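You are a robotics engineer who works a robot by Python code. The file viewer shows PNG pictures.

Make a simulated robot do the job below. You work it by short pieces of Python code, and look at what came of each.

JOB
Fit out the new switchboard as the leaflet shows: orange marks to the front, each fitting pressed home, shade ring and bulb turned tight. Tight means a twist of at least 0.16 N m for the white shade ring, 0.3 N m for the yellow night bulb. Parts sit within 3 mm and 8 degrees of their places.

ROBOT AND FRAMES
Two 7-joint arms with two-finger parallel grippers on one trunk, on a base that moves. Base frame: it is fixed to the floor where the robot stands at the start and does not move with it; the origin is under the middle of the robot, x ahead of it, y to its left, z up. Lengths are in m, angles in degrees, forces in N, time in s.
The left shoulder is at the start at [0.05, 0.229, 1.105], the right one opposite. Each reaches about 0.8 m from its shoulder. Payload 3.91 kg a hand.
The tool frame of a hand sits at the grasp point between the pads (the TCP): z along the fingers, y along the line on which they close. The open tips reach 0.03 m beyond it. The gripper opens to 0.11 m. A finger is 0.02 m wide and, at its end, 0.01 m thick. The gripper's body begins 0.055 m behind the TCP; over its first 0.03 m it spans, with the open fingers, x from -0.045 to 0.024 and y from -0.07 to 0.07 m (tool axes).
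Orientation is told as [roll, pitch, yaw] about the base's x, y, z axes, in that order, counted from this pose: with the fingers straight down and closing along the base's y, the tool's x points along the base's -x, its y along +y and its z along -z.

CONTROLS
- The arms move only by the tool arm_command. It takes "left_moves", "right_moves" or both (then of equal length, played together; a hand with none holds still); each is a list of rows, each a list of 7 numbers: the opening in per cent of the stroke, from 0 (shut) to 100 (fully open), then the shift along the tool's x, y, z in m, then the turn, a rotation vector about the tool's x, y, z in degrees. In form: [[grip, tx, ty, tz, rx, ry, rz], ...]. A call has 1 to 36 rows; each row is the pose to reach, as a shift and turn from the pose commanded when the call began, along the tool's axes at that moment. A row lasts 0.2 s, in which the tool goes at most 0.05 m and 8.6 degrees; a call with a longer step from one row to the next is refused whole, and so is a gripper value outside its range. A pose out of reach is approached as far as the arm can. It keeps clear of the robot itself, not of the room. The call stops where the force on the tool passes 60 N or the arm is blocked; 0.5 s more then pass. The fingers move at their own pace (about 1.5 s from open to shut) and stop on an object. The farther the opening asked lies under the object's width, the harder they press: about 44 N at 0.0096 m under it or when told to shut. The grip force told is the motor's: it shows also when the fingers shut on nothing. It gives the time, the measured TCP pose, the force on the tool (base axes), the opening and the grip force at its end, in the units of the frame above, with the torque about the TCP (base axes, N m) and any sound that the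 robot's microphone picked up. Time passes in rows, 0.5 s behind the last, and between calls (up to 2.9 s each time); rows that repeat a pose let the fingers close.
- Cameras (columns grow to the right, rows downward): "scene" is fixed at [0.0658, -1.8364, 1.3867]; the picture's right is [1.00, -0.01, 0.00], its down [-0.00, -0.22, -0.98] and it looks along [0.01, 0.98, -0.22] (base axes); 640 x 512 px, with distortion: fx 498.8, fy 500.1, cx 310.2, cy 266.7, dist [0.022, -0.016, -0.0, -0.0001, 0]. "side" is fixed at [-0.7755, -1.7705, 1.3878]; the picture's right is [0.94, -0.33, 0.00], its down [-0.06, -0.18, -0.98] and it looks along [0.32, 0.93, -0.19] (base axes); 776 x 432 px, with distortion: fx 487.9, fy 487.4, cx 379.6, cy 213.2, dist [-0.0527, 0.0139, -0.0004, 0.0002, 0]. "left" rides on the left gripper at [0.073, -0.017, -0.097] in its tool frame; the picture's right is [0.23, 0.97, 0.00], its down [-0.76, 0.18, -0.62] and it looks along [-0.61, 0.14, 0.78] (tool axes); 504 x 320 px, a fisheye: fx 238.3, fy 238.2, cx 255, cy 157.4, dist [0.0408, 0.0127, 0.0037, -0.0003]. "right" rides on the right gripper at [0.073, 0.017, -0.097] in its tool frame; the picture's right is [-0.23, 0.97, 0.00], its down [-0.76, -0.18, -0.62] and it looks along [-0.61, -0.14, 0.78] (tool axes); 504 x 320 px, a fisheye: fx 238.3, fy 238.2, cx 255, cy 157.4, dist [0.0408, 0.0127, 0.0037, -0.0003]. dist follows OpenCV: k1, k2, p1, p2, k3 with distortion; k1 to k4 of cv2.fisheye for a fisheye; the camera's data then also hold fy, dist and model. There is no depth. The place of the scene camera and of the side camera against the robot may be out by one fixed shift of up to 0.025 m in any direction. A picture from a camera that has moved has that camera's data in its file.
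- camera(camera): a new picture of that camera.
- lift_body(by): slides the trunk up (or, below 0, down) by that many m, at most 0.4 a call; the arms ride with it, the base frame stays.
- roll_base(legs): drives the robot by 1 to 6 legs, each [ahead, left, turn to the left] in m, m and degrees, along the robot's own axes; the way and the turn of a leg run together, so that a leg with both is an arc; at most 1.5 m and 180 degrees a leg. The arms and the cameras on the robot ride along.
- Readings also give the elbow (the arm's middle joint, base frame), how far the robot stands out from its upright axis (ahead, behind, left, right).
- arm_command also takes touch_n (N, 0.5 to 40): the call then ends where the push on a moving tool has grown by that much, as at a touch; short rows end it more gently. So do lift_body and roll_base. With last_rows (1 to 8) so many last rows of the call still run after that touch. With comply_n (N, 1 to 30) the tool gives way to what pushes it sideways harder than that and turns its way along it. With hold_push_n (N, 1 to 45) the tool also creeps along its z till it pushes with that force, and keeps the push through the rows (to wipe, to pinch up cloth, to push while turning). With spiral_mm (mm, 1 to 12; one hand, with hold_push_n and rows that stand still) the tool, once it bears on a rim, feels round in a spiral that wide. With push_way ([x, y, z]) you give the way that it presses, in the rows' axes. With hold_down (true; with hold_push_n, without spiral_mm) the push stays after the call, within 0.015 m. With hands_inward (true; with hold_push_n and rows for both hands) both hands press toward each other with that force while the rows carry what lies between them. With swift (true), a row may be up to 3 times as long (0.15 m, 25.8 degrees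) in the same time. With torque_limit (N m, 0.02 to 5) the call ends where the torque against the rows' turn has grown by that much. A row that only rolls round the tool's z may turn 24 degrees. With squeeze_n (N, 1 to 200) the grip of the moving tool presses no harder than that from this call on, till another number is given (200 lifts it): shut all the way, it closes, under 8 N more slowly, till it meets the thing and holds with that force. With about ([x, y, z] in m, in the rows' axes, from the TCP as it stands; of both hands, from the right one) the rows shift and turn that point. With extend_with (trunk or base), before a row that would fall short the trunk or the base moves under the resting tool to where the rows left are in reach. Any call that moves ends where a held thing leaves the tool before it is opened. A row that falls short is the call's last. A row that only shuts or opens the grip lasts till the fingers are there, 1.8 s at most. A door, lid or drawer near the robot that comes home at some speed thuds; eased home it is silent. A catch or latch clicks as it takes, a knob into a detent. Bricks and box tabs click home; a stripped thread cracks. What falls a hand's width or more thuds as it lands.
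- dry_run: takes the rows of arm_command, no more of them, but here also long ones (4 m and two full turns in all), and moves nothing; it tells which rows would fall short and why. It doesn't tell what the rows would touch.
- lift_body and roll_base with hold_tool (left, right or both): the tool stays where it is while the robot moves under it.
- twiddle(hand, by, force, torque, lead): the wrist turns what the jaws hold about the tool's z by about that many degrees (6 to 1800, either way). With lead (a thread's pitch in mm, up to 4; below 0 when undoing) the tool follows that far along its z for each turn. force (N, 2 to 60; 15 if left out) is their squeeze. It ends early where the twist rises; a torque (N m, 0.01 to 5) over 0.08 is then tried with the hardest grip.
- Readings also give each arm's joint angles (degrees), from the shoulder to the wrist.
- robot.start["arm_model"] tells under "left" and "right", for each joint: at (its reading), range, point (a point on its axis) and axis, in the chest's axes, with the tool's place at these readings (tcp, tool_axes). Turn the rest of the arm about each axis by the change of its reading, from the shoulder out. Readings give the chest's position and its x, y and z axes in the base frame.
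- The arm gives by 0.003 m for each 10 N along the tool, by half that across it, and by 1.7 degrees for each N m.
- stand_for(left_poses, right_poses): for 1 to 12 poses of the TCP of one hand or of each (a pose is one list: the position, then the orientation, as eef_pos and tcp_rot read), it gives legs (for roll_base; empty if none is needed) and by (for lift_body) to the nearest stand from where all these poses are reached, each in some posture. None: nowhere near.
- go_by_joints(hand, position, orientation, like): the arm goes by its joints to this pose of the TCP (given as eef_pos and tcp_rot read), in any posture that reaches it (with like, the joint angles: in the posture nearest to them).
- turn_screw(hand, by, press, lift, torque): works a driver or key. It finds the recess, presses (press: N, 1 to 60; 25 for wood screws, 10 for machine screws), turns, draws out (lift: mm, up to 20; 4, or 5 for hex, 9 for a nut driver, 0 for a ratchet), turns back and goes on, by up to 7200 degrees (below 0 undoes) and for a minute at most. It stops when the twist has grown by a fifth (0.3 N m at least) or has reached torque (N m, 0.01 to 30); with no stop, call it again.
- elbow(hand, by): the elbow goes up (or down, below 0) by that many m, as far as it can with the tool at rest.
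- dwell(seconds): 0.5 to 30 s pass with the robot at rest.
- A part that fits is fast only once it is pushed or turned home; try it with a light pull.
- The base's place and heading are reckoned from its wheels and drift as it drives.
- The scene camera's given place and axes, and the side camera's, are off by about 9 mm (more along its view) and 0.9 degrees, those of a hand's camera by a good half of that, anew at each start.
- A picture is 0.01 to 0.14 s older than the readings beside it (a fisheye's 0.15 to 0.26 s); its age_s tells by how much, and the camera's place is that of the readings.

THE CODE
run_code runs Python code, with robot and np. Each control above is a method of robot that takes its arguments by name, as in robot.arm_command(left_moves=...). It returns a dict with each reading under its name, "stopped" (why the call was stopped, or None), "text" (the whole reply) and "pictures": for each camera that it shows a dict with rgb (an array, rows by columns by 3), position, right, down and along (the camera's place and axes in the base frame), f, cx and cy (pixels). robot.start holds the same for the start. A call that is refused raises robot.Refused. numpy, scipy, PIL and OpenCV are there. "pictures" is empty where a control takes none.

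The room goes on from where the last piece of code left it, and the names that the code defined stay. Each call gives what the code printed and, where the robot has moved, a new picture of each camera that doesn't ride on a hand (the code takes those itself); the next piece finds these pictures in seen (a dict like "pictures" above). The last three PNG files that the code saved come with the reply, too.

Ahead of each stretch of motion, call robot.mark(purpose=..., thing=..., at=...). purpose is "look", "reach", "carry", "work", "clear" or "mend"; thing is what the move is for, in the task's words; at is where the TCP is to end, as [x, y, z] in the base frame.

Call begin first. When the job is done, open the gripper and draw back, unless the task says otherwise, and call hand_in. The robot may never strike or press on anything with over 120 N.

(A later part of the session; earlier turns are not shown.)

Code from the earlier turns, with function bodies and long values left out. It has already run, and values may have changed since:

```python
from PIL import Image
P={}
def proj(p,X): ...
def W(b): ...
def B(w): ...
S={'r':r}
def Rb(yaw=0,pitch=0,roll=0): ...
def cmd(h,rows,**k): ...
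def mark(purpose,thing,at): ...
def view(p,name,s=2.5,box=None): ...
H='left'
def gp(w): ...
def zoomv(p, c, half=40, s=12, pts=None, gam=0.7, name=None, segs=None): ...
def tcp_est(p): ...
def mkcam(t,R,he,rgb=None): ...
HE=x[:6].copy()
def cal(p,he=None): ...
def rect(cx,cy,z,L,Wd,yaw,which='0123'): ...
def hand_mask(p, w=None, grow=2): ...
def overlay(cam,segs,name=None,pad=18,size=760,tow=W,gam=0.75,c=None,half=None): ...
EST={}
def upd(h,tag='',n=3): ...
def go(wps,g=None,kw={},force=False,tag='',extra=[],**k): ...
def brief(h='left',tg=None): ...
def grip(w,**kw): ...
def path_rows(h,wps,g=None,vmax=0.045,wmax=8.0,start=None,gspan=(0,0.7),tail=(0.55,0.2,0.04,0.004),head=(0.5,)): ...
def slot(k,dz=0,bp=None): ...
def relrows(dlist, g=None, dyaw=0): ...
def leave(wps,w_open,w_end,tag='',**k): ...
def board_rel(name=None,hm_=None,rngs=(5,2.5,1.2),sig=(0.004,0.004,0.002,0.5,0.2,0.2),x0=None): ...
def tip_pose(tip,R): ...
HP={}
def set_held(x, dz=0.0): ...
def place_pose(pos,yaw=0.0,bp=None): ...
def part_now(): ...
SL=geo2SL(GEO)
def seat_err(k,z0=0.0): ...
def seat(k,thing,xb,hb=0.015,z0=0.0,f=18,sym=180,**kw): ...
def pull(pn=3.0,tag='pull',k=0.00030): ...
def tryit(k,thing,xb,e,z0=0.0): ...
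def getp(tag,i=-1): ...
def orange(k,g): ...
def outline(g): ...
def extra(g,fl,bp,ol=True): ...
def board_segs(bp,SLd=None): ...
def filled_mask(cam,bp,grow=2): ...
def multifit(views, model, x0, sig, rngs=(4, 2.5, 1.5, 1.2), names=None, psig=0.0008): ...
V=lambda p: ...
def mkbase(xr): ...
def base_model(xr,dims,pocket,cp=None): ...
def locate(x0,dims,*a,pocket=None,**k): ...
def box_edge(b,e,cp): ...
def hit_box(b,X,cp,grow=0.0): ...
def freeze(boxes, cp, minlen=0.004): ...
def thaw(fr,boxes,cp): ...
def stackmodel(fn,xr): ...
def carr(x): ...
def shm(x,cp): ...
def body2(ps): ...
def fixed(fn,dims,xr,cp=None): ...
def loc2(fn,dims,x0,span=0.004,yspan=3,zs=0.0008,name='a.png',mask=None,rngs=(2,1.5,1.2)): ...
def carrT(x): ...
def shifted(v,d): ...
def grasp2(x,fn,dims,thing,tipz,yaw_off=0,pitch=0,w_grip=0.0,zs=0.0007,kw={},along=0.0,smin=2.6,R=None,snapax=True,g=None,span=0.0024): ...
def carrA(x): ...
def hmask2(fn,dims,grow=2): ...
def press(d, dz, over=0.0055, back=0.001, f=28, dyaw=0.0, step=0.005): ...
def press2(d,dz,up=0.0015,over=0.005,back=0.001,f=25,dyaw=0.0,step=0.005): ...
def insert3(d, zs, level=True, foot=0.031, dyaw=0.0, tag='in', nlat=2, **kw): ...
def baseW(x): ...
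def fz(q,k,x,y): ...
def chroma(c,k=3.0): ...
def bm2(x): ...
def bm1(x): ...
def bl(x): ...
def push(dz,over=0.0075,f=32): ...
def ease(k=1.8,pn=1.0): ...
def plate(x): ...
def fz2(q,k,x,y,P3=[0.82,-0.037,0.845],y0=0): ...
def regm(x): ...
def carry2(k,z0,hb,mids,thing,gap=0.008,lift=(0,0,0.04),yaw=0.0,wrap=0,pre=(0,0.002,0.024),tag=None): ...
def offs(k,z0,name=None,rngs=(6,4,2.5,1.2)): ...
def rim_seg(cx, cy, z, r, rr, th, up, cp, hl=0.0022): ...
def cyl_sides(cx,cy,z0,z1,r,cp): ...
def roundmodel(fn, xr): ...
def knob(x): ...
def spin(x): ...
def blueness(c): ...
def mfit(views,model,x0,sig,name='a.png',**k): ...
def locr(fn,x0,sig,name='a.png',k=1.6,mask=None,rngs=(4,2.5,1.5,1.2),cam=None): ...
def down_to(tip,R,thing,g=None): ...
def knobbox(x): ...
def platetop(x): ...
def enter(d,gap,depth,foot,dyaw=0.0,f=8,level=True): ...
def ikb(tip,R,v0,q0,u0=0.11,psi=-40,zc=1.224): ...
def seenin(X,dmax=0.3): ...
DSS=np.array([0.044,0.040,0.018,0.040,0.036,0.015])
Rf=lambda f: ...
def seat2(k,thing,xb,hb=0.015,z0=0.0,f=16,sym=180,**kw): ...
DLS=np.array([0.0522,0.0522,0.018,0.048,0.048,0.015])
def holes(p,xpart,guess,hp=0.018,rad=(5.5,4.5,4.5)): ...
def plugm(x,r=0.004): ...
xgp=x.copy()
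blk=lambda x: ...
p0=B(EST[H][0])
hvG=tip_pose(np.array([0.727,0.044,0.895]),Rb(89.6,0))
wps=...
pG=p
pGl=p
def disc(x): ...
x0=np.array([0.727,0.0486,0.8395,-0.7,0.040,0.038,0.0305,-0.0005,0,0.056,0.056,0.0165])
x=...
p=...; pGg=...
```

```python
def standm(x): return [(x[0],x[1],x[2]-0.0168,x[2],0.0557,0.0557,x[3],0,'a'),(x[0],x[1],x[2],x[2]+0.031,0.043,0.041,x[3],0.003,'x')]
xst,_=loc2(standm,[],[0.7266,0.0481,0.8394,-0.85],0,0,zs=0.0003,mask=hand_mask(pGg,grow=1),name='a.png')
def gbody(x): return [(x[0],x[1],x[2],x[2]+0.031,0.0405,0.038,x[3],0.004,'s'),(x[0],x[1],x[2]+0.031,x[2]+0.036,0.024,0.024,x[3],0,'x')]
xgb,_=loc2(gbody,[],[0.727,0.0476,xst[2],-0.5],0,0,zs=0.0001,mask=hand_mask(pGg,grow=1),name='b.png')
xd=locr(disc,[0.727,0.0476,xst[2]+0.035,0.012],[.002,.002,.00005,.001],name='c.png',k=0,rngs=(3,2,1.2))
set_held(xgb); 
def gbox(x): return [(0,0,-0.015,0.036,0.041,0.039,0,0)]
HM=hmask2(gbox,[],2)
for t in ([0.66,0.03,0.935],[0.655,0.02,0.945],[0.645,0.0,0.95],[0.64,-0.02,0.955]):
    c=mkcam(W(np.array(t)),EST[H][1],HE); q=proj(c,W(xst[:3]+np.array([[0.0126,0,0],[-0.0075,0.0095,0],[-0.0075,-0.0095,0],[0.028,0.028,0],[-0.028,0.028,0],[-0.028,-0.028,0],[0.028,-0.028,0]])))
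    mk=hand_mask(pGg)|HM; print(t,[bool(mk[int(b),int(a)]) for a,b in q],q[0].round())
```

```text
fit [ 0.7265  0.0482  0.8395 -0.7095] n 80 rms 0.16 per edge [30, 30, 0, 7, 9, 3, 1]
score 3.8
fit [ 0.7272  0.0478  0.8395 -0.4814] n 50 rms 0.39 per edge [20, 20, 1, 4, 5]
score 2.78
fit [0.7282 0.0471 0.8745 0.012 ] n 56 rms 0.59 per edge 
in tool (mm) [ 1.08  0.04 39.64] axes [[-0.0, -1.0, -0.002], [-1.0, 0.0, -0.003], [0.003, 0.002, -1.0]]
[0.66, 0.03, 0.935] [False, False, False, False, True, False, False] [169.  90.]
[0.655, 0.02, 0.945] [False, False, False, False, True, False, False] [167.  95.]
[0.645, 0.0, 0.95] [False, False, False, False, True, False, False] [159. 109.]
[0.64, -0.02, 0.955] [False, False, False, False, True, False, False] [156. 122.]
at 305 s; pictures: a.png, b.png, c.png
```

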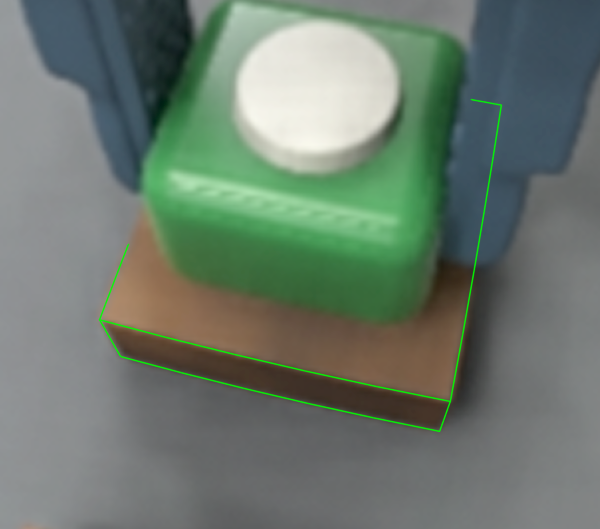

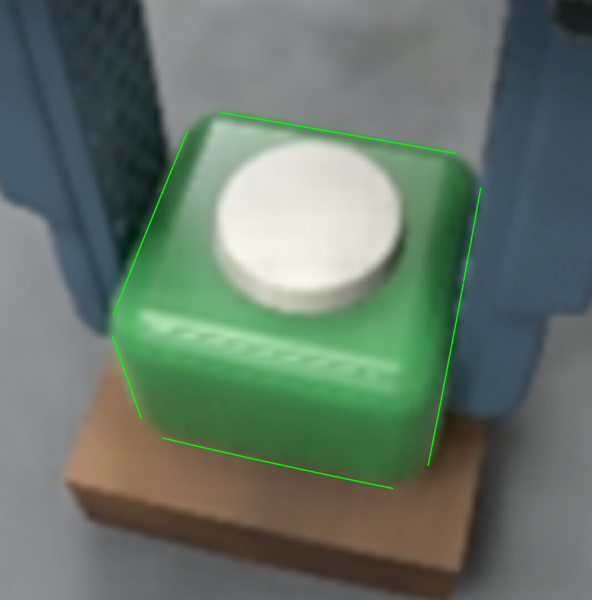

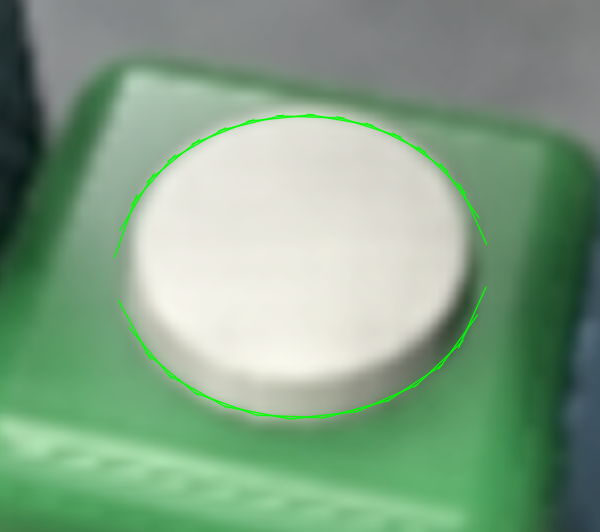

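```python
p0=B(EST[H][0]); R_=EST[H][1]; mark('carry','green plug',place_pose(slot('B4',0.018),0)[0])
HPst=(EST[H][1].T@(W(xst[:3])-EST[H][0]), xst[3]-xgb[3])
rows=relrows([[0,0,0.003],[0,0,0.010]])
rest=path_rows(H,[(W(p0+[0,0,0.026]),R_),(W([0.70,0.036,0.932]),R_),(W([0.652,0.012,0.945]),R_)],None,start=EST[H],vmax=0.022,head=(0.85,),tail=(0.55,0.2,0.04,0.004))
print(np.round(np.array(rest)[:4,1:4],4))
cmd(H,rows+rest); p=upd(H,'green mid',n=5); brief(); pGm=p
view(p,'b.png',2.5)
def standm2(x): return [(x[0],x[1],x[2]-0.0168,x[2],0.0557,0.0557,x[3],0,'a')]
xst2,_=loc2(standm2,[],xst,0.0024,0,zs=0.0004,mask=hand_mask(p,grow=1)|HM,name='a.png')
```

```text
[[-0.     -0.0001 -0.0186]
 [ 0.0029  0.0061 -0.0384]
 [ 0.0108  0.0223 -0.0506]
 [ 0.0198  0.0404 -0.0589]]
t=307.7 uvz [0.6519 0.0109 0.9454] rpy [ 0.4  0.1 89.5] F [-0.1 -0.4  0.1] T [-0.01  0.01  0.01] w 0.0407 g 44.0 q [50, 114, -83, 104, -81, 58, -62] zc 1.2238 
   >> left joints allow a turn about the tool's z of: [110.0, -330.0]
fit [ 0.7252  0.0459  0.8396 -0.7701] n 109 rms 0.23 per edge [21, 22, 15, 15, 13, 19, 2, 0, 2]
score 3.99
at 308 s; pictures: scene, side, b.png, a.png
```

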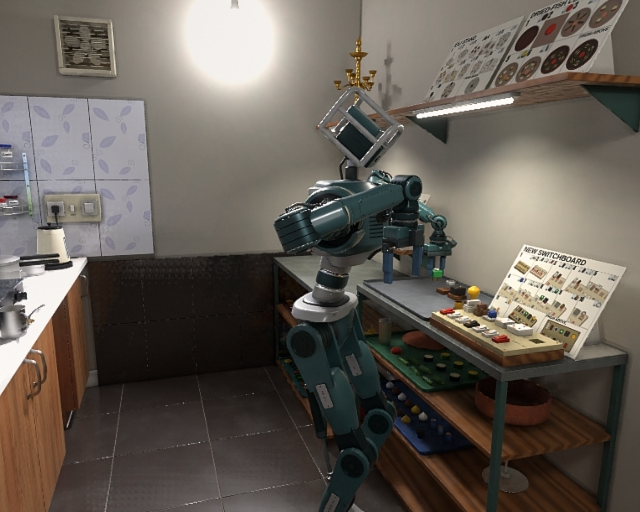

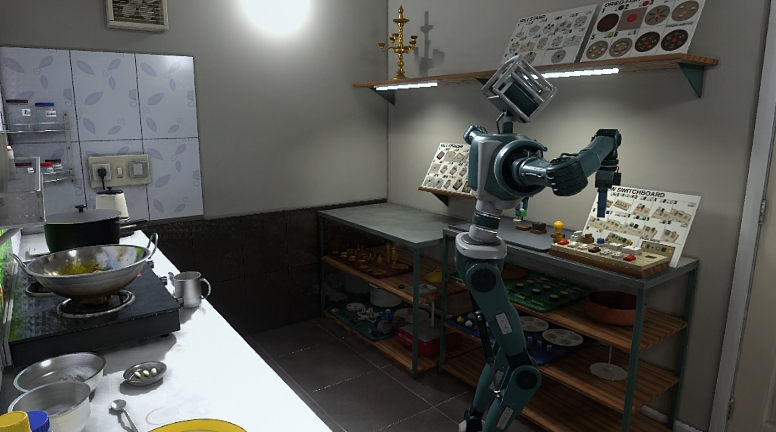

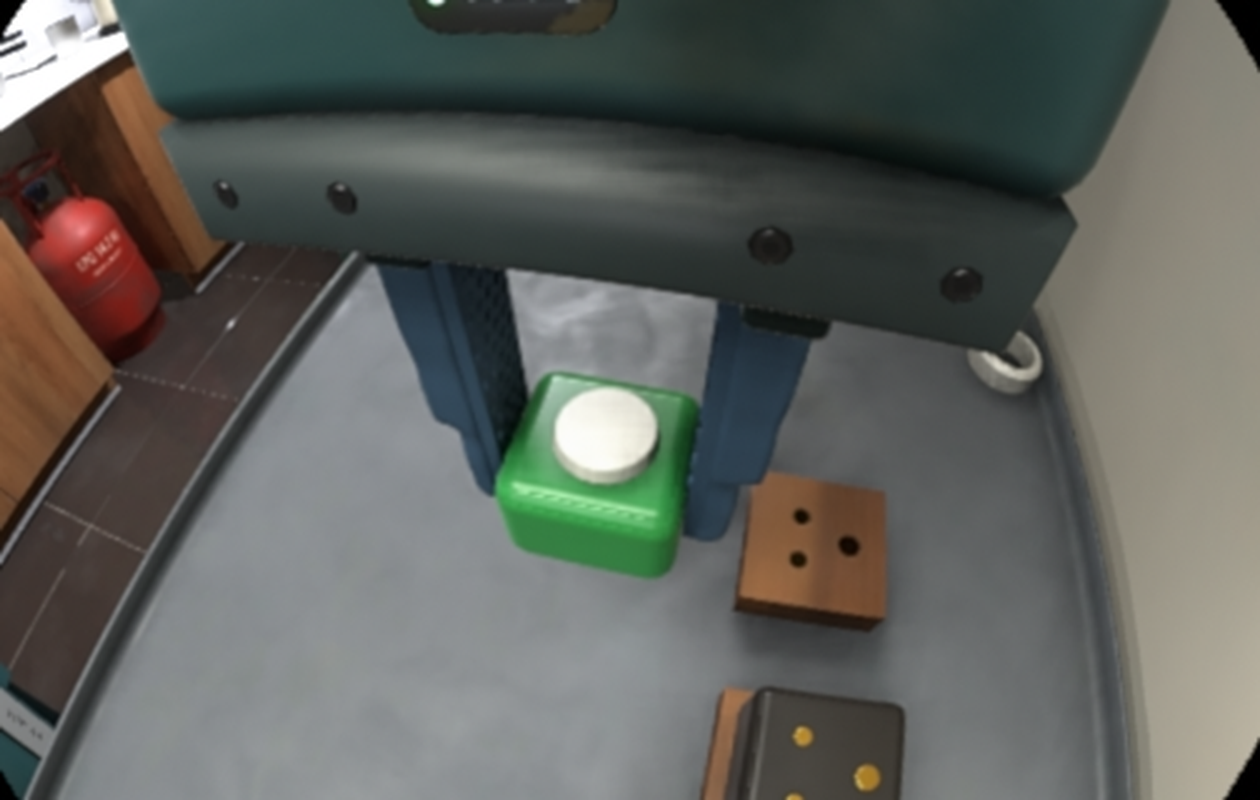

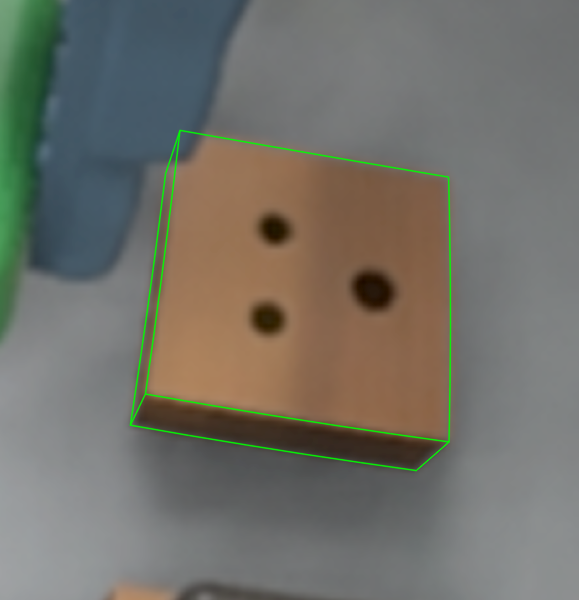

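```python
hs=holes(pGm,xst2,[(0.0126,0),(-0.0075,0.0095),(-0.0075,-0.0095)],hp=0.0,rad=(4.5,3.6,3.6)); print(hs.tolist(), 'offset to socket pattern',(hs-np.array([[12.6,0],[-7.47,9.5],[-7.47,-9.5]])).mean(0))
print('stand centre in tool',HPst[0]*1000,'body in tool',HP['p']*1000)
mids=[(0.63,-0.12,0.975,0.3),(0.603,-0.34,0.985,0.7),(0.595,-0.47,0.982,1.0)]
hv=place_pose(slot('B4',0.018+0.015+0.008),0); tg=B(hv[0]); R_=EST[H][1]
wps=[(W(m[:3]),hv[1]) for m in mids]+[(W(tg+[0,0.002,0.02]),hv[1]),hv]
p=go(wps,tag='green on hover'); pGh=p; view(p,'b.png',2.5)
xb,e,yw=offs('B4',0.018,'a.png')
```

```text
[[12.36, -0.05], [-7.5, 9.36], [-7.47, -9.42]] offset to socket pattern [-0.09   -0.0367]
stand centre in tool [ 0.6791  0.7642 39.6378] body in tool [ 1.0778  0.0361 39.6392]
t=311.2 uvz [ 0.5914 -0.5087  0.9436] rpy [-0.3 -0.2 89.6] F [ 0.1 -0.  -0.5] T [-0.02 -0.03  0.02] w 0.0407 g 44.0 q [65, 31, -70, 88, -112, 96, 2] zc 1.2245 ('err', [-1.5, -0.3, -3.1])
   >> left joints allow a turn about the tool's z of: [170.0, -180.0]
fit [ 0.4897 -0.3407  0.8643 -0.3058 -0.1038  0.0245] n 102 rms 0.15 per edge 
TCP in board frame (mm) [ 102.57 -167.62   78.95]
part - seat [-0.16 -0.43 21.3 ] yaw -0.4 tilt [-0.13 -0.07]
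at 311 s; pictures: scene, side, b.png, a.png
```

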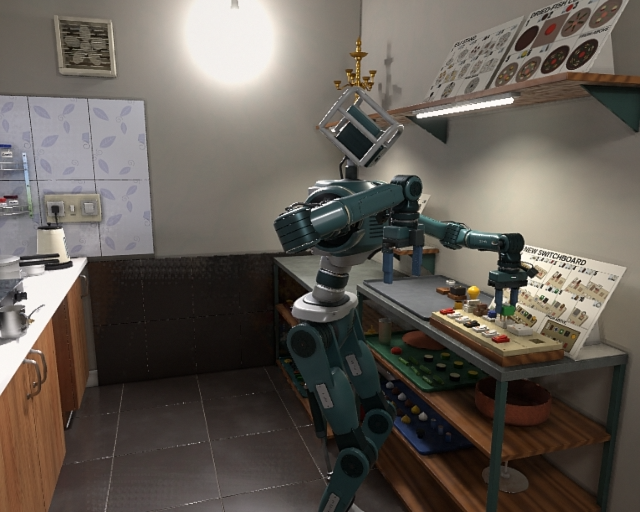

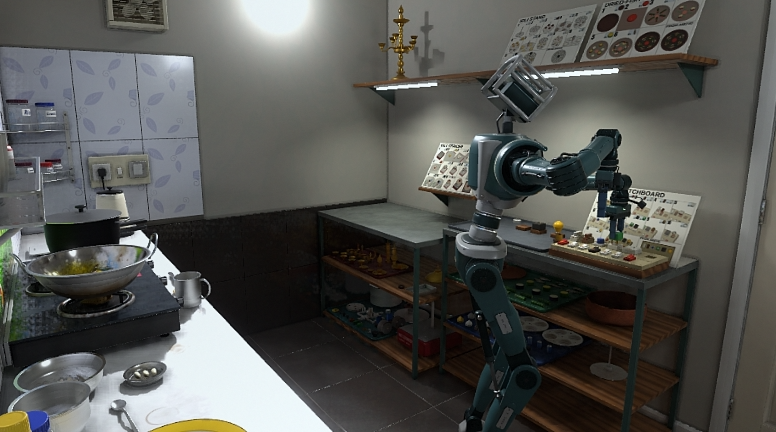

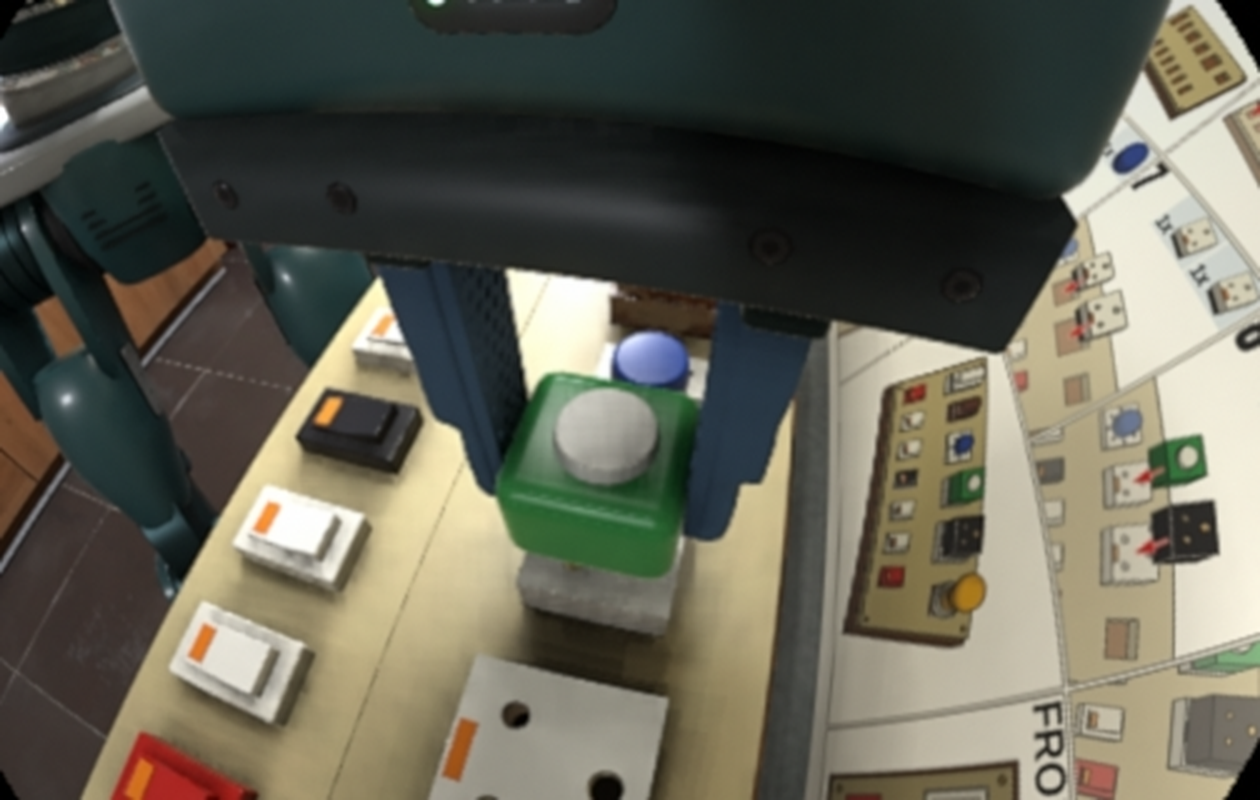

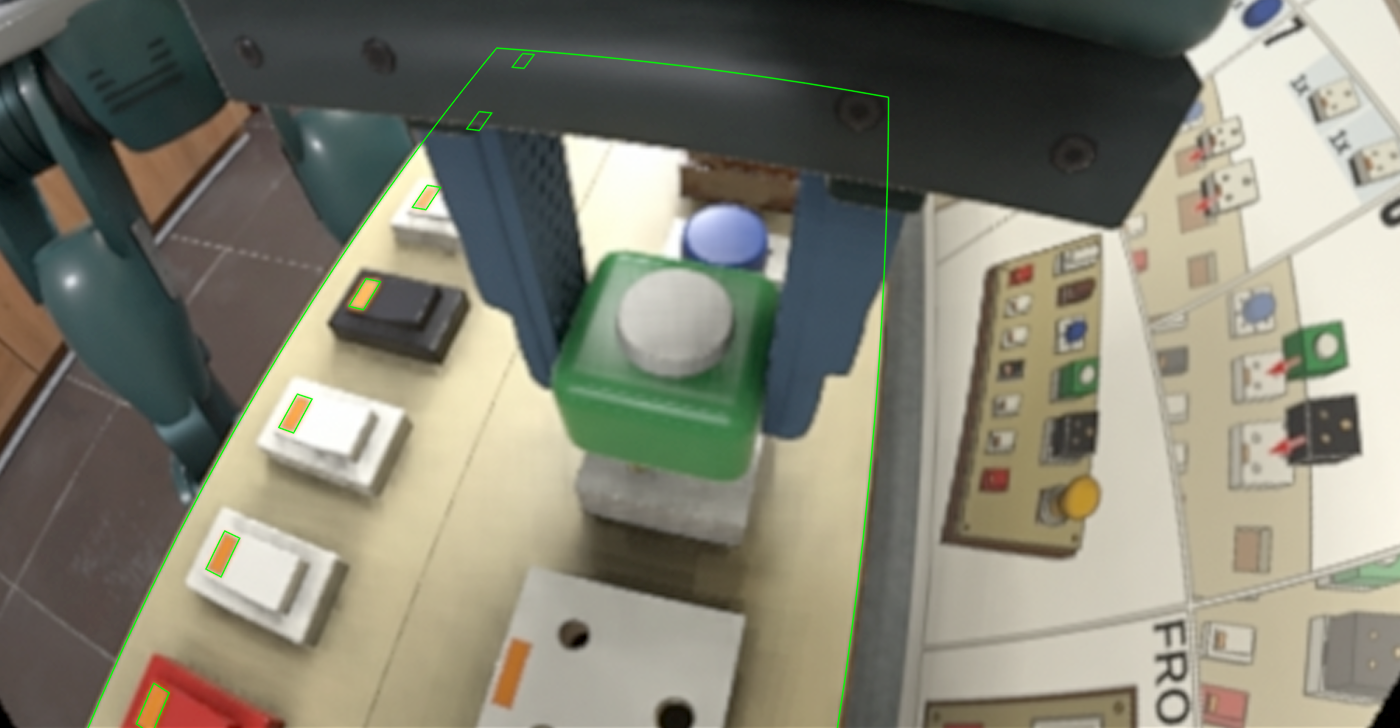

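```python
pp,Rm=part_now(); s4=slot('B4',0,xb); mk=hand_mask(pGh,grow=1)|hmask2(lambda x:[(0,0,0,0.036,0.041,0.039,0,0)],[],1)
g=dict(S['cam']); g.pop('sp',None)
xs4,_=loc2(platetop,DSS,[*s4,xb[3]],0,0,zs=0.0002,mask=mk,name=None); print('socket - slot',((xs4[:3]-s4)*1000).round(2))
s5=slot('B5',0,xb); xs5,_=loc2(platetop,DLS,[*s5,xb[3]],0,0,zs=0.0002,mask=mk,name=None); print('large socket - slot',((xs5[:3]-s5)*1000).round(2))
def circ(c,r,n=24): return np.array([c+[r*np.cos(t),r*np.sin(t),0] for t in np.linspace(0,2*np.pi,n)])
L=[proj(g,W(np.linspace(a,b,6))) for a,b in fixed(platetop,DSS,xs4)(xs4)]
L+=[proj(g,W(circ(xs4[:3]+[-0.0075,-0.0095,0.018],0.003)))]+[proj(g,W(circ(pp+[-0.0075,-0.0095,-0.014],0.0025)))]
c=proj(g,W([s4+[0,-0.015,0.018]]))[0]
a=zoomv(g,c,(40,28),10,gam=0.8)[0]; b=zoomv(g,c,(40,28),10,gam=0.8,segs=L)[0]
Image.fromarray(np.concatenate([a,b],1)).save('a.png'); print(pp-xs4[:3])
```

```text
fit [ 0.5915 -0.5086  0.8647 -0.6114] n 58 rms 0.42 per edge [21, 22, 0, 3, 8, 2, 2]
score 3.42
socket - slot [-0.25  0.66  0.07]
fit [ 0.5912 -0.577   0.8649 -0.2648] n 66 rms 0.13 per edge [0, 30, 22, 14]
score 3.05
large socket - slot [-0.22  0.22  0.17]
[ 0.0001 -0.0011  0.0392]
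at 311 s; pictures: a.png
```

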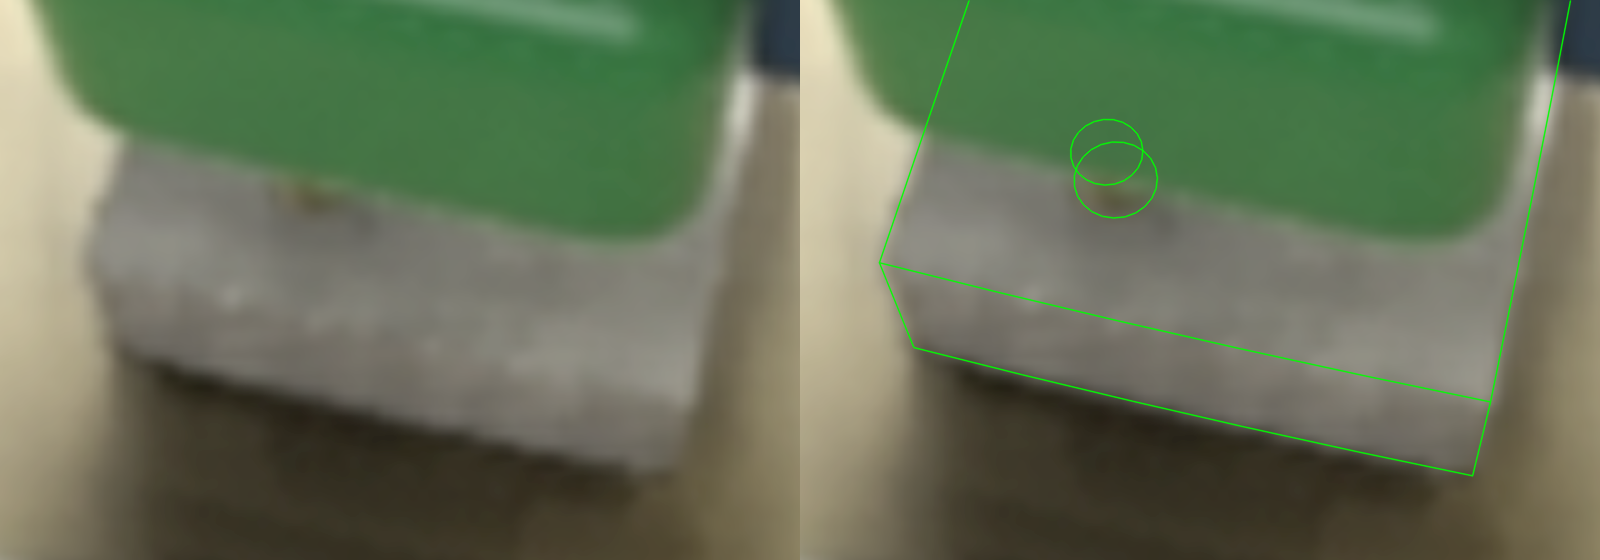

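```python
mark('work','green plug',place_pose(slot('B4',0.018,xb),0,xb)[0]); xbh=xb.copy()
if enter([0.00035,0.0008],0.005,0.0185,0.015,dyaw=0.1):
    pp,_=part_now(); left_=pp[2]-slot('B4',0.018,xbh)[2]; print('left',left_)
    push(left_,over=0.007)
xb,e=seat_err('B4',0.018); view(P['left'],'a.png',2.5)
```

```text
t=312.9 uvz [ 0.5921 -0.5078  0.943 ] rpy [-0.4 -0.1 89.6] F [ 0.1 -0.3  0. ] T [-0.02 -0.05 -0.03] w 0.0407 g 44.3 q [64, 32, -70, 88, -112, 95, 2] zc 1.2243 
   >> left joints allow a turn about the tool's z of: [170.0, -180.0]
   >> stopped in row 6 (left hand): the force on the tool changed by as much as was asked; the commanded pose now lies on the row's line, as far along as the tool got
fit [ 0.4906 -0.341   0.8669 -0.3409 -0.1064 -0.0342] n 124 rms 0.15 per edge 
TCP in board frame (mm) [ 102.54 -166.25   75.74]
part - seat (mm) [-0.2   0.91 18.1 ]
at 313 s; pictures: scene, side, a.png
```

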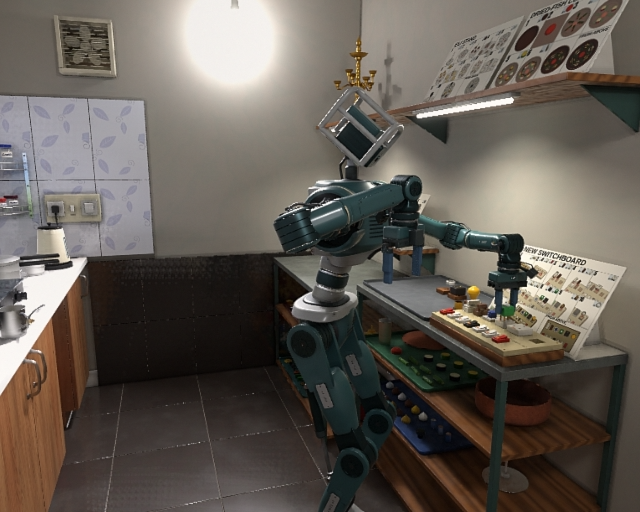

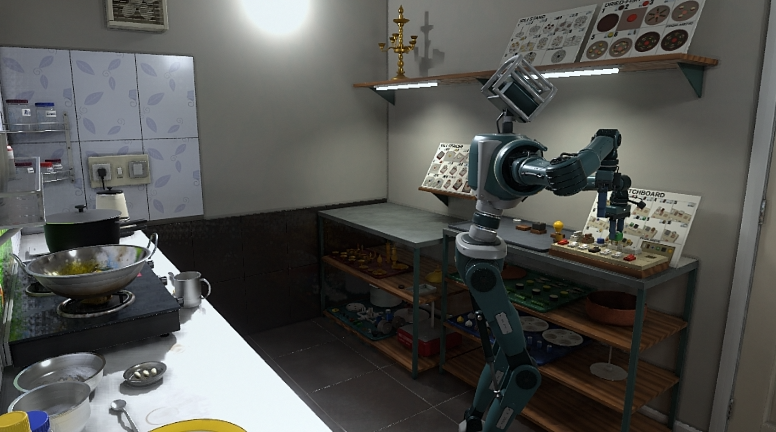

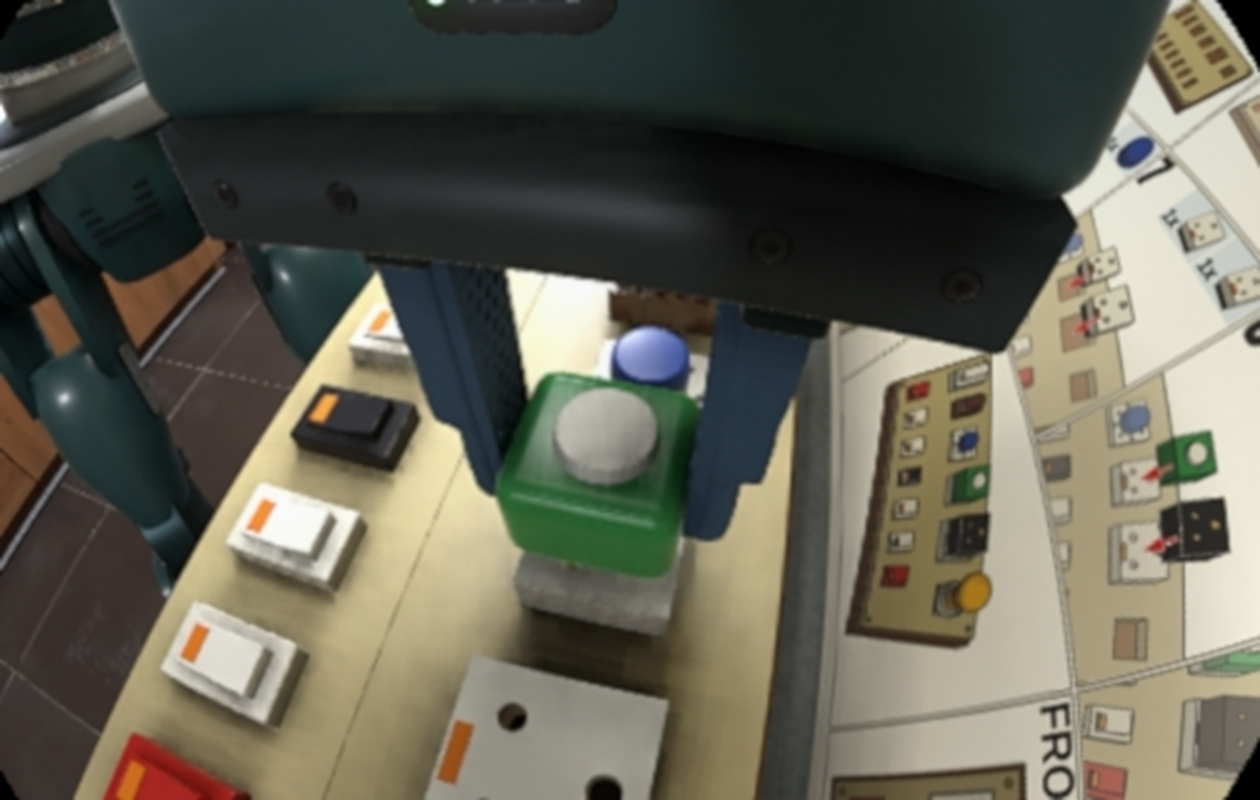

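```python
mark('mend','green plug',place_pose(slot('B4',0.018,xb),0,xb)[0])
rows=relrows([[0.0002,-0.0006,0]]*4)
r=cmd(H,rows,hold_push_n=9,spiral_mm=2.5); p=upd(H,'spiral'); brief()
xb,e=seat_err('B4',0.018); view(P['left'],'a.png',2.5)
```

```text
t=325.0 uvz [ 0.5929 -0.5076  0.9258] rpy [-0.9  0.7 90.4] F [ 1.8 -0.8  2.7] T [-0.01 -0.05 -0.04] w 0.0407 g 44.6 q [63, 32, -71, 88, -114, 93, 2] zc 1.2244 
   >> left joints allow a turn about the tool's z of: [170.0, -190.0]
   >> the left tool went since the first touch: [-0.0008, 0.0008, 0.0003]
   >> heard: snap, pop
   >> stopped in row 4 (left hand): it sank and bears again, or is held from two sides; the commanded pose is now the measured one
fit [ 0.4909 -0.3408  0.8652 -0.3346 -0.0051  0.0099] n 96 rms 0.2 per edge 
TCP in board frame (mm) [ 103.01 -166.23   60.57]
part - seat (mm) [0.71 0.23 2.95]
at 325 s; pictures: scene, side, a.png
```

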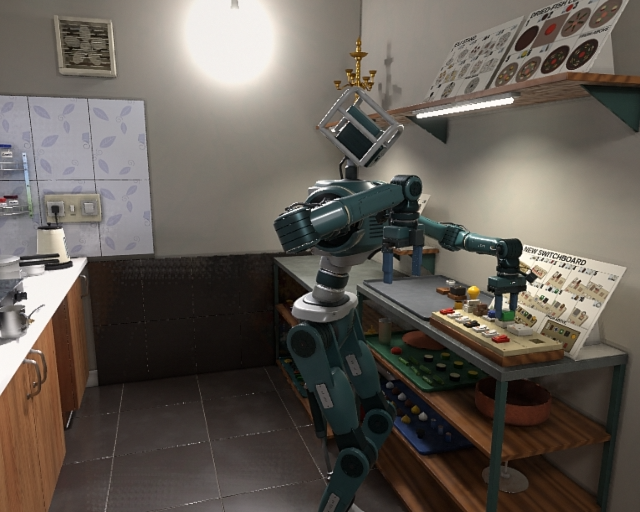

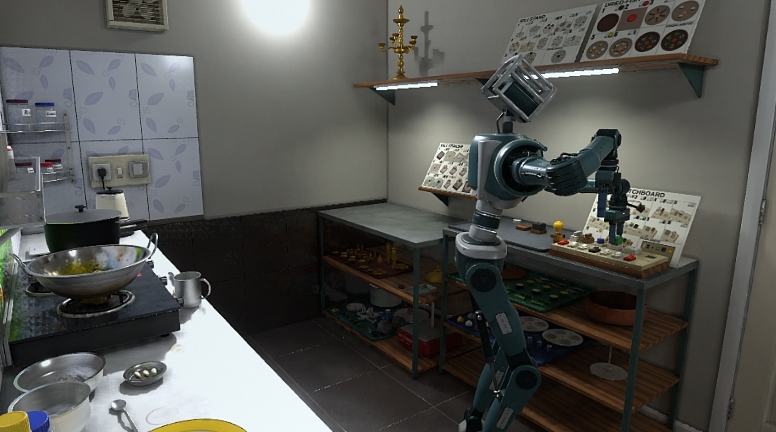

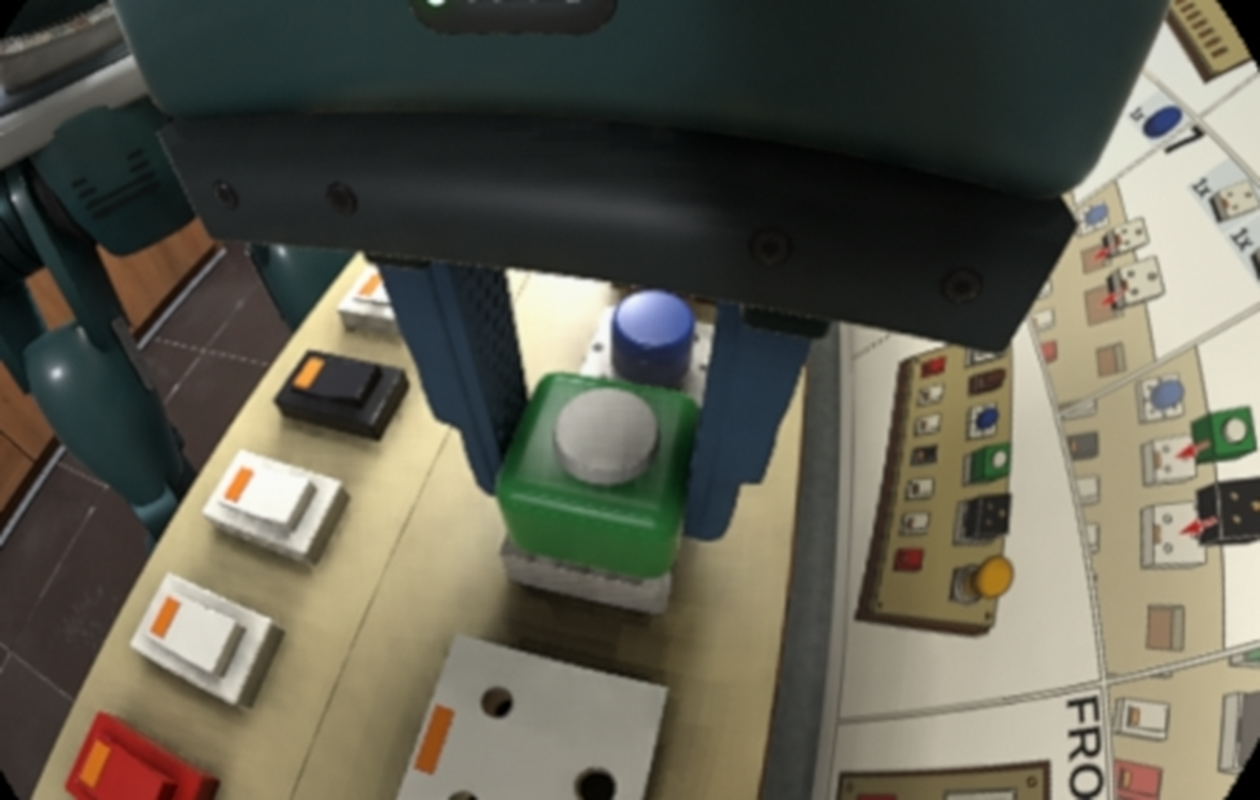

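```python
mark('mend','green plug',EST[H][0]+[0,0,0.023])
p=insert3([0,0],[0.002,0.008,0.016,0.0215,0.0228,0.023,0.023],foot=0.018,dyaw=-0.6,nlat=2,tag='clear')
xb,e,yw=offs('B4',0.018,None); view(p,'a.png',2.5)
```

```text
t=326.5 uvz [ 0.5934 -0.5078  0.9497] rpy [-0.1 -0.1 89.8] F [ 0.1  0.2 -0.7] T [ 0.05  0.03 -0.02] w 0.0407 g 44.3 q [65, 32, -70, 88, -111, 96, 2] zc 1.2245 
   >> left joints allow a turn about the tool's z of: [170.0, -180.0]
fit [ 0.4909 -0.3411  0.8664 -0.3427 -0.0561  0.0124] n 106 rms 0.15 per edge 
TCP in board frame (mm) [ 103.47 -166.18   83.26]
part - seat [ 0.57  0.92 25.61] yaw -0.16 tilt [ 0.11 -0.03]
at 327 s; pictures: scene, side, a.png
```

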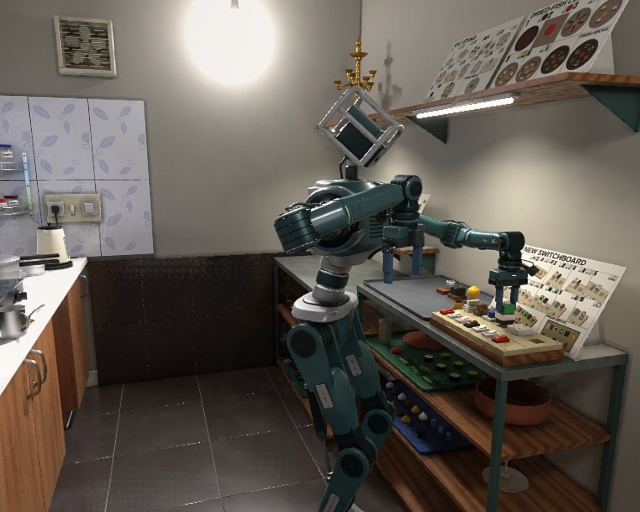

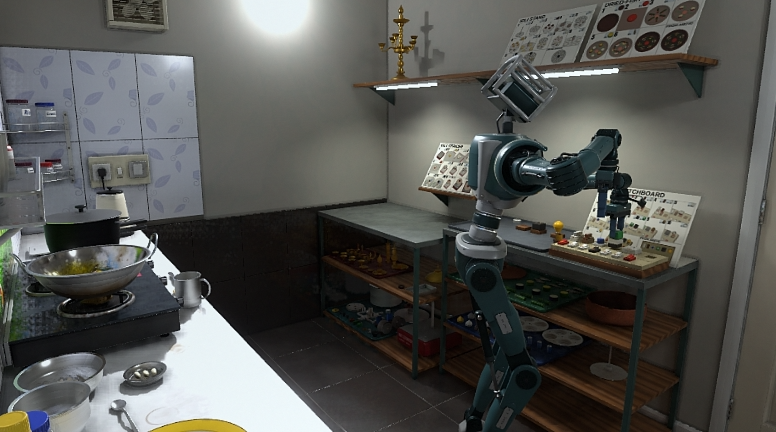

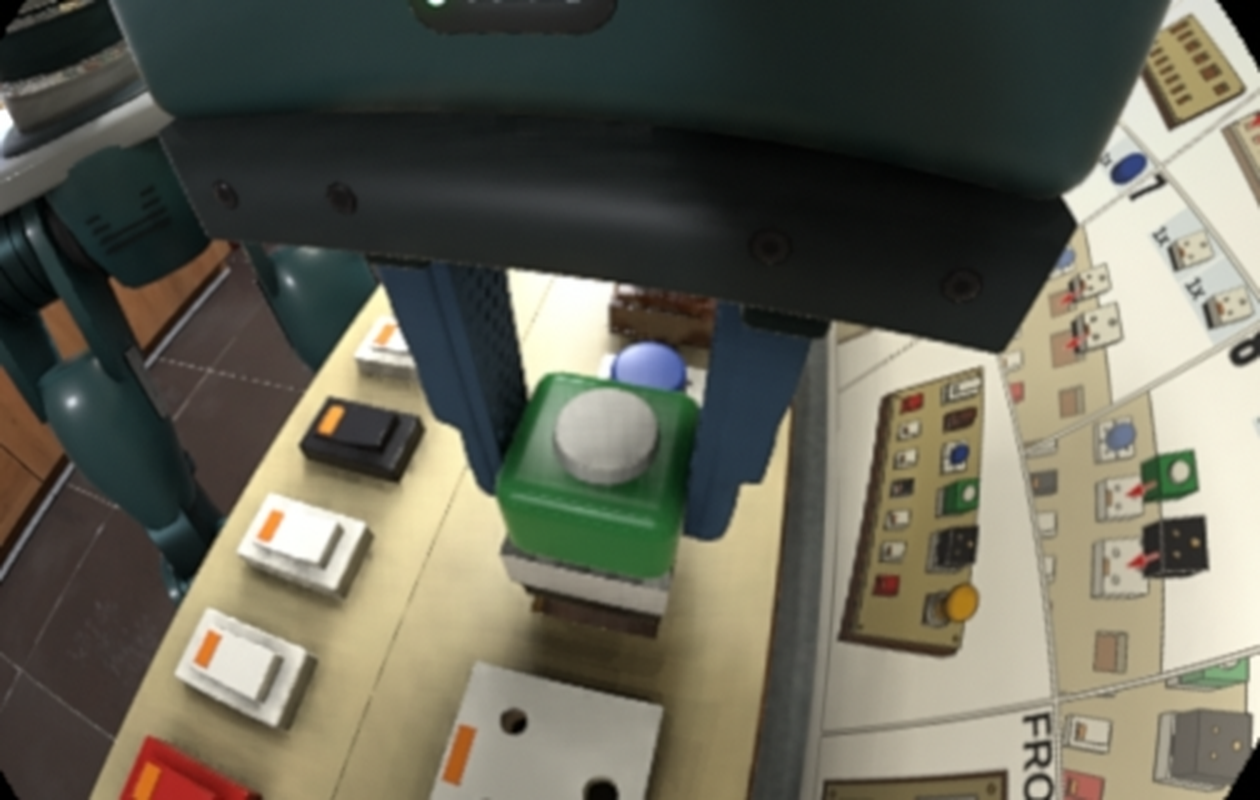

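```python
pp,Rm=part_now(); mk=hand_mask(p,grow=1)|hmask2(lambda x:[(0,0,0,0.036,0.041,0.039,0,0)],[],1)
s4=slot('B4',0,xb)
for dz in (0.0,-0.0015,-0.003):
    x0=[pp[0]-0.0005,pp[1],pp[2]-0.018+dz,yw]
    xs4,_=loc2(platetop,DSS,x0,0,0,zs=0.00005,mask=mk,name=None); print(dz,'socket - plug',((xs4[:3]-pp)*1000).round(2),'socket - slot',((xs4[:3]-s4)*1000).round(2))
g=S['cam']
segs=fixed(platetop,DSS,xs4)(xs4)+rect(*s4,SL['B4'][2],SL['B4'][3],xb[3])+rect(xs4[0],xs4[1],xs4[2]-0.015,0.040,0.036,yw,'1')
L=[proj(g,W(np.linspace(a,b,6))) for a,b in segs]; c=proj(g,W([s4+[0,-0.015,0.018]]))[0]
a=zoomv(g,c,(40,28),10,gam=0.8)[0]; b=zoomv(g,c,(40,28),10,gam=0.8,segs=L)[0]
Image.fromarray(np.concatenate([a,b],1)).save('a.png')
q=getp('spiral'); t,R=tcp_est(q); xq=np.array([0.4909,-0.3408,0.8652,-0.3346,-0.0051,0.0099])
ft=B(t+R@(HP['p']+HP['R']@[0,0,-0.025])); print('foot middle when seated - slot',((ft-slot('B4',0,xq))*1000).round(2))
```

```text
fit [ 0.5921 -0.5082  0.8921 -0.5645] n 29 rms 0.24 per edge [24, 0, 0, 0, 0, 3, 2]
score 3.29
0.0 socket - plug [ -1.33   0.61 -18.  ] socket - slot [-0.76  1.56 25.61]
fit [ 0.5918 -0.5077  0.8906 -0.3216] n 30 rms 0.23 per edge [24, 1, 0, 0, 0, 3, 2]
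score 3.29
-0.0015 socket - plug [ -1.56   1.1  -19.5 ] socket - slot [-0.99  2.04 24.11]
fit [ 0.5927 -0.509   0.8891 -1.2217] n 32 rms 0.58 per edge [5, 22, 0, 0, 0, 3, 2]
score 2.82
-0.003 socket - plug [ -0.72  -0.14 -21.  ] socket - slot [-0.15  0.8  22.61]
foot middle when seated - slot [ 1.   -0.11 -4.02]
at 327 s; pictures: a.png
```

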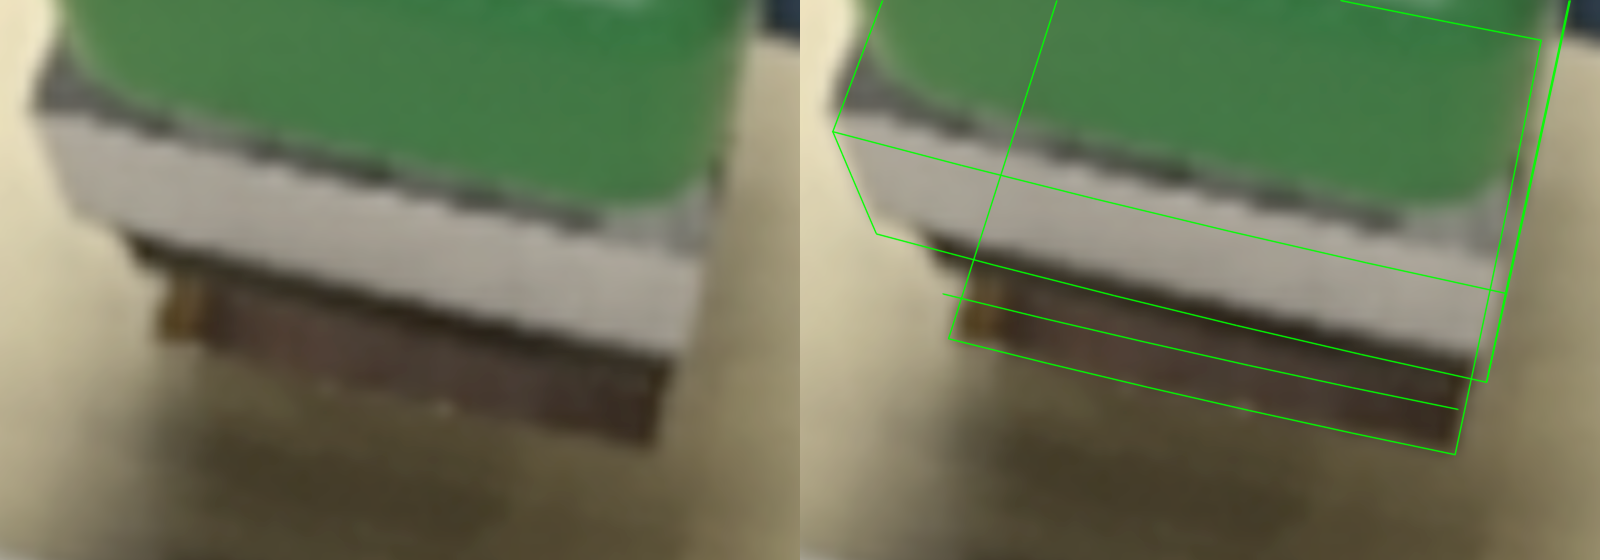

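```python
mark('mend','small socket with its plug',EST[H][0]-[0,0,0.023])
ok=enter([0.00095,-0.0016],0.0075,0.0245,0.035,dyaw=-0.1,f=7)
xb,e,yw=offs('B4',0.018,None)
```

```text
t=328.4 uvz [ 0.5945 -0.5087  0.9265] rpy [-0.1 -0.2 89.8] F [0.5 2.1 2.5] T [ 0.12 -0.    0.01] w 0.0407 g 43.6 q [64, 31, -71, 86, -113, 93, 1] zc 1.2245 
   >> left joints allow a turn about the tool's z of: [170.0, -190.0]
fit [ 0.4912 -0.3404  0.8647 -0.3675  0.036  -0.0152] n 94 rms 0.19 per edge 
TCP in board frame (mm) [ 104.36 -167.54   61.86]
part - seat [ 1.46 -0.5   4.21] yaw -0.15 tilt [ 0.05 -0.08]
at 328 s; pictures: scene, side
```

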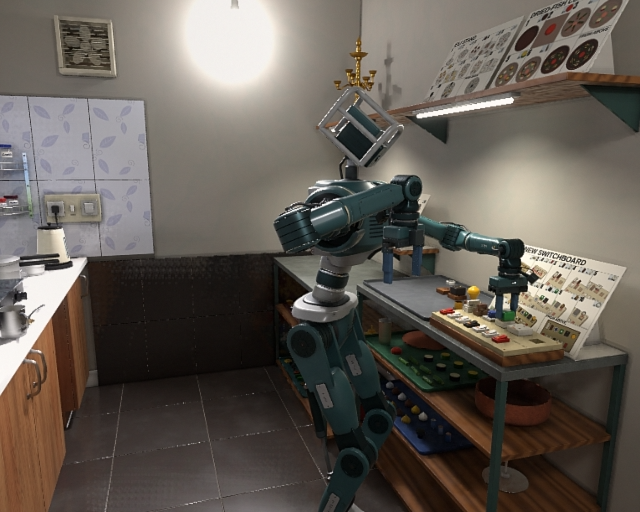

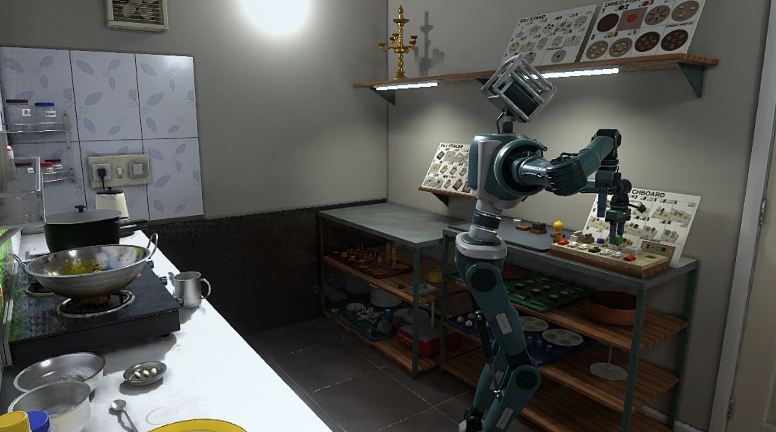

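```python
BRD=np.r_[0.491,-0.3407,0.866,-0.34,0,0]
c0=B(EST[H][0]); mark('mend','small socket',W(c0+[-0.0012,0.0005,-0.0235]))
g=gp(0.053)
rows=[[g,0,0,0,0,0,0]]+relrows([[-0.0006,0.0003,-0.007],[-0.0012,0.0005,-0.016],[-0.0012,0.0005,-0.0205],[-0.0012,0.0005,-0.0218],[-0.0012,0.0005,-0.022]],g=g)
cmd(H,rows,touch_n=8); p=upd(H,'regrip low'); brief()
def sp(x): return [(0,0,0,0.018,0.044,0.040,0,0),(0,0,0.018,0.055,0.044,0.040,0,0)]
set_held([*slot('B4',0),BRD[3]]); HM=hmask2(sp,[],4)
xb=board_rel(None,HM); view(p,'a.png',2.5)
s4=slot('B4',0,xb); xs4,_=loc2(platetop,DSS,[*s4,xb[3]],0,0,zs=0.0002,mask=S['mask']|hmask2(lambda x:[(0.001,0,0.018,0.055,0.042,0.039,0,0)],[],1),name='b.png'); set_held(xs4)
```

```text
t=330.6 uvz [ 0.5932 -0.5091  0.9024] rpy [-0.1 -0.1 89.8] F [0.1 0.2 0. ] T [-0.05 -0.01  0.01] w 0.0524 g 0.1 q [62, 30, -72, 85, -114, 90, 0] zc 1.2245 
   >> left joints allow a turn about the tool's z of: [170.0, -200.0]
in tool (mm) [ 0.36  0.31 36.41] axes [[0.003, -1.0, -0.002], [-1.0, -0.003, -0.002], [0.002, 0.002, -1.0]]
fit [ 0.4911 -0.3403  0.8649 -0.4125 -0.0404  0.0285] n 86 rms 0.23 per edge 
TCP in board frame (mm) [ 103.27 -168.03   37.47]
fit [ 0.5925 -0.5078  0.8651 -0.2623] n 34 rms 0.27 per edge [27, 0, 0, 0, 0, 4, 3]
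score 2.92
in tool (mm) [-1.22  0.78 37.3 ] axes [[0.001, -1.0, -0.002], [-1.0, -0.001, -0.002], [0.002, 0.002, -1.0]]
at 331 s; pictures: scene, side, a.png, b.png
```

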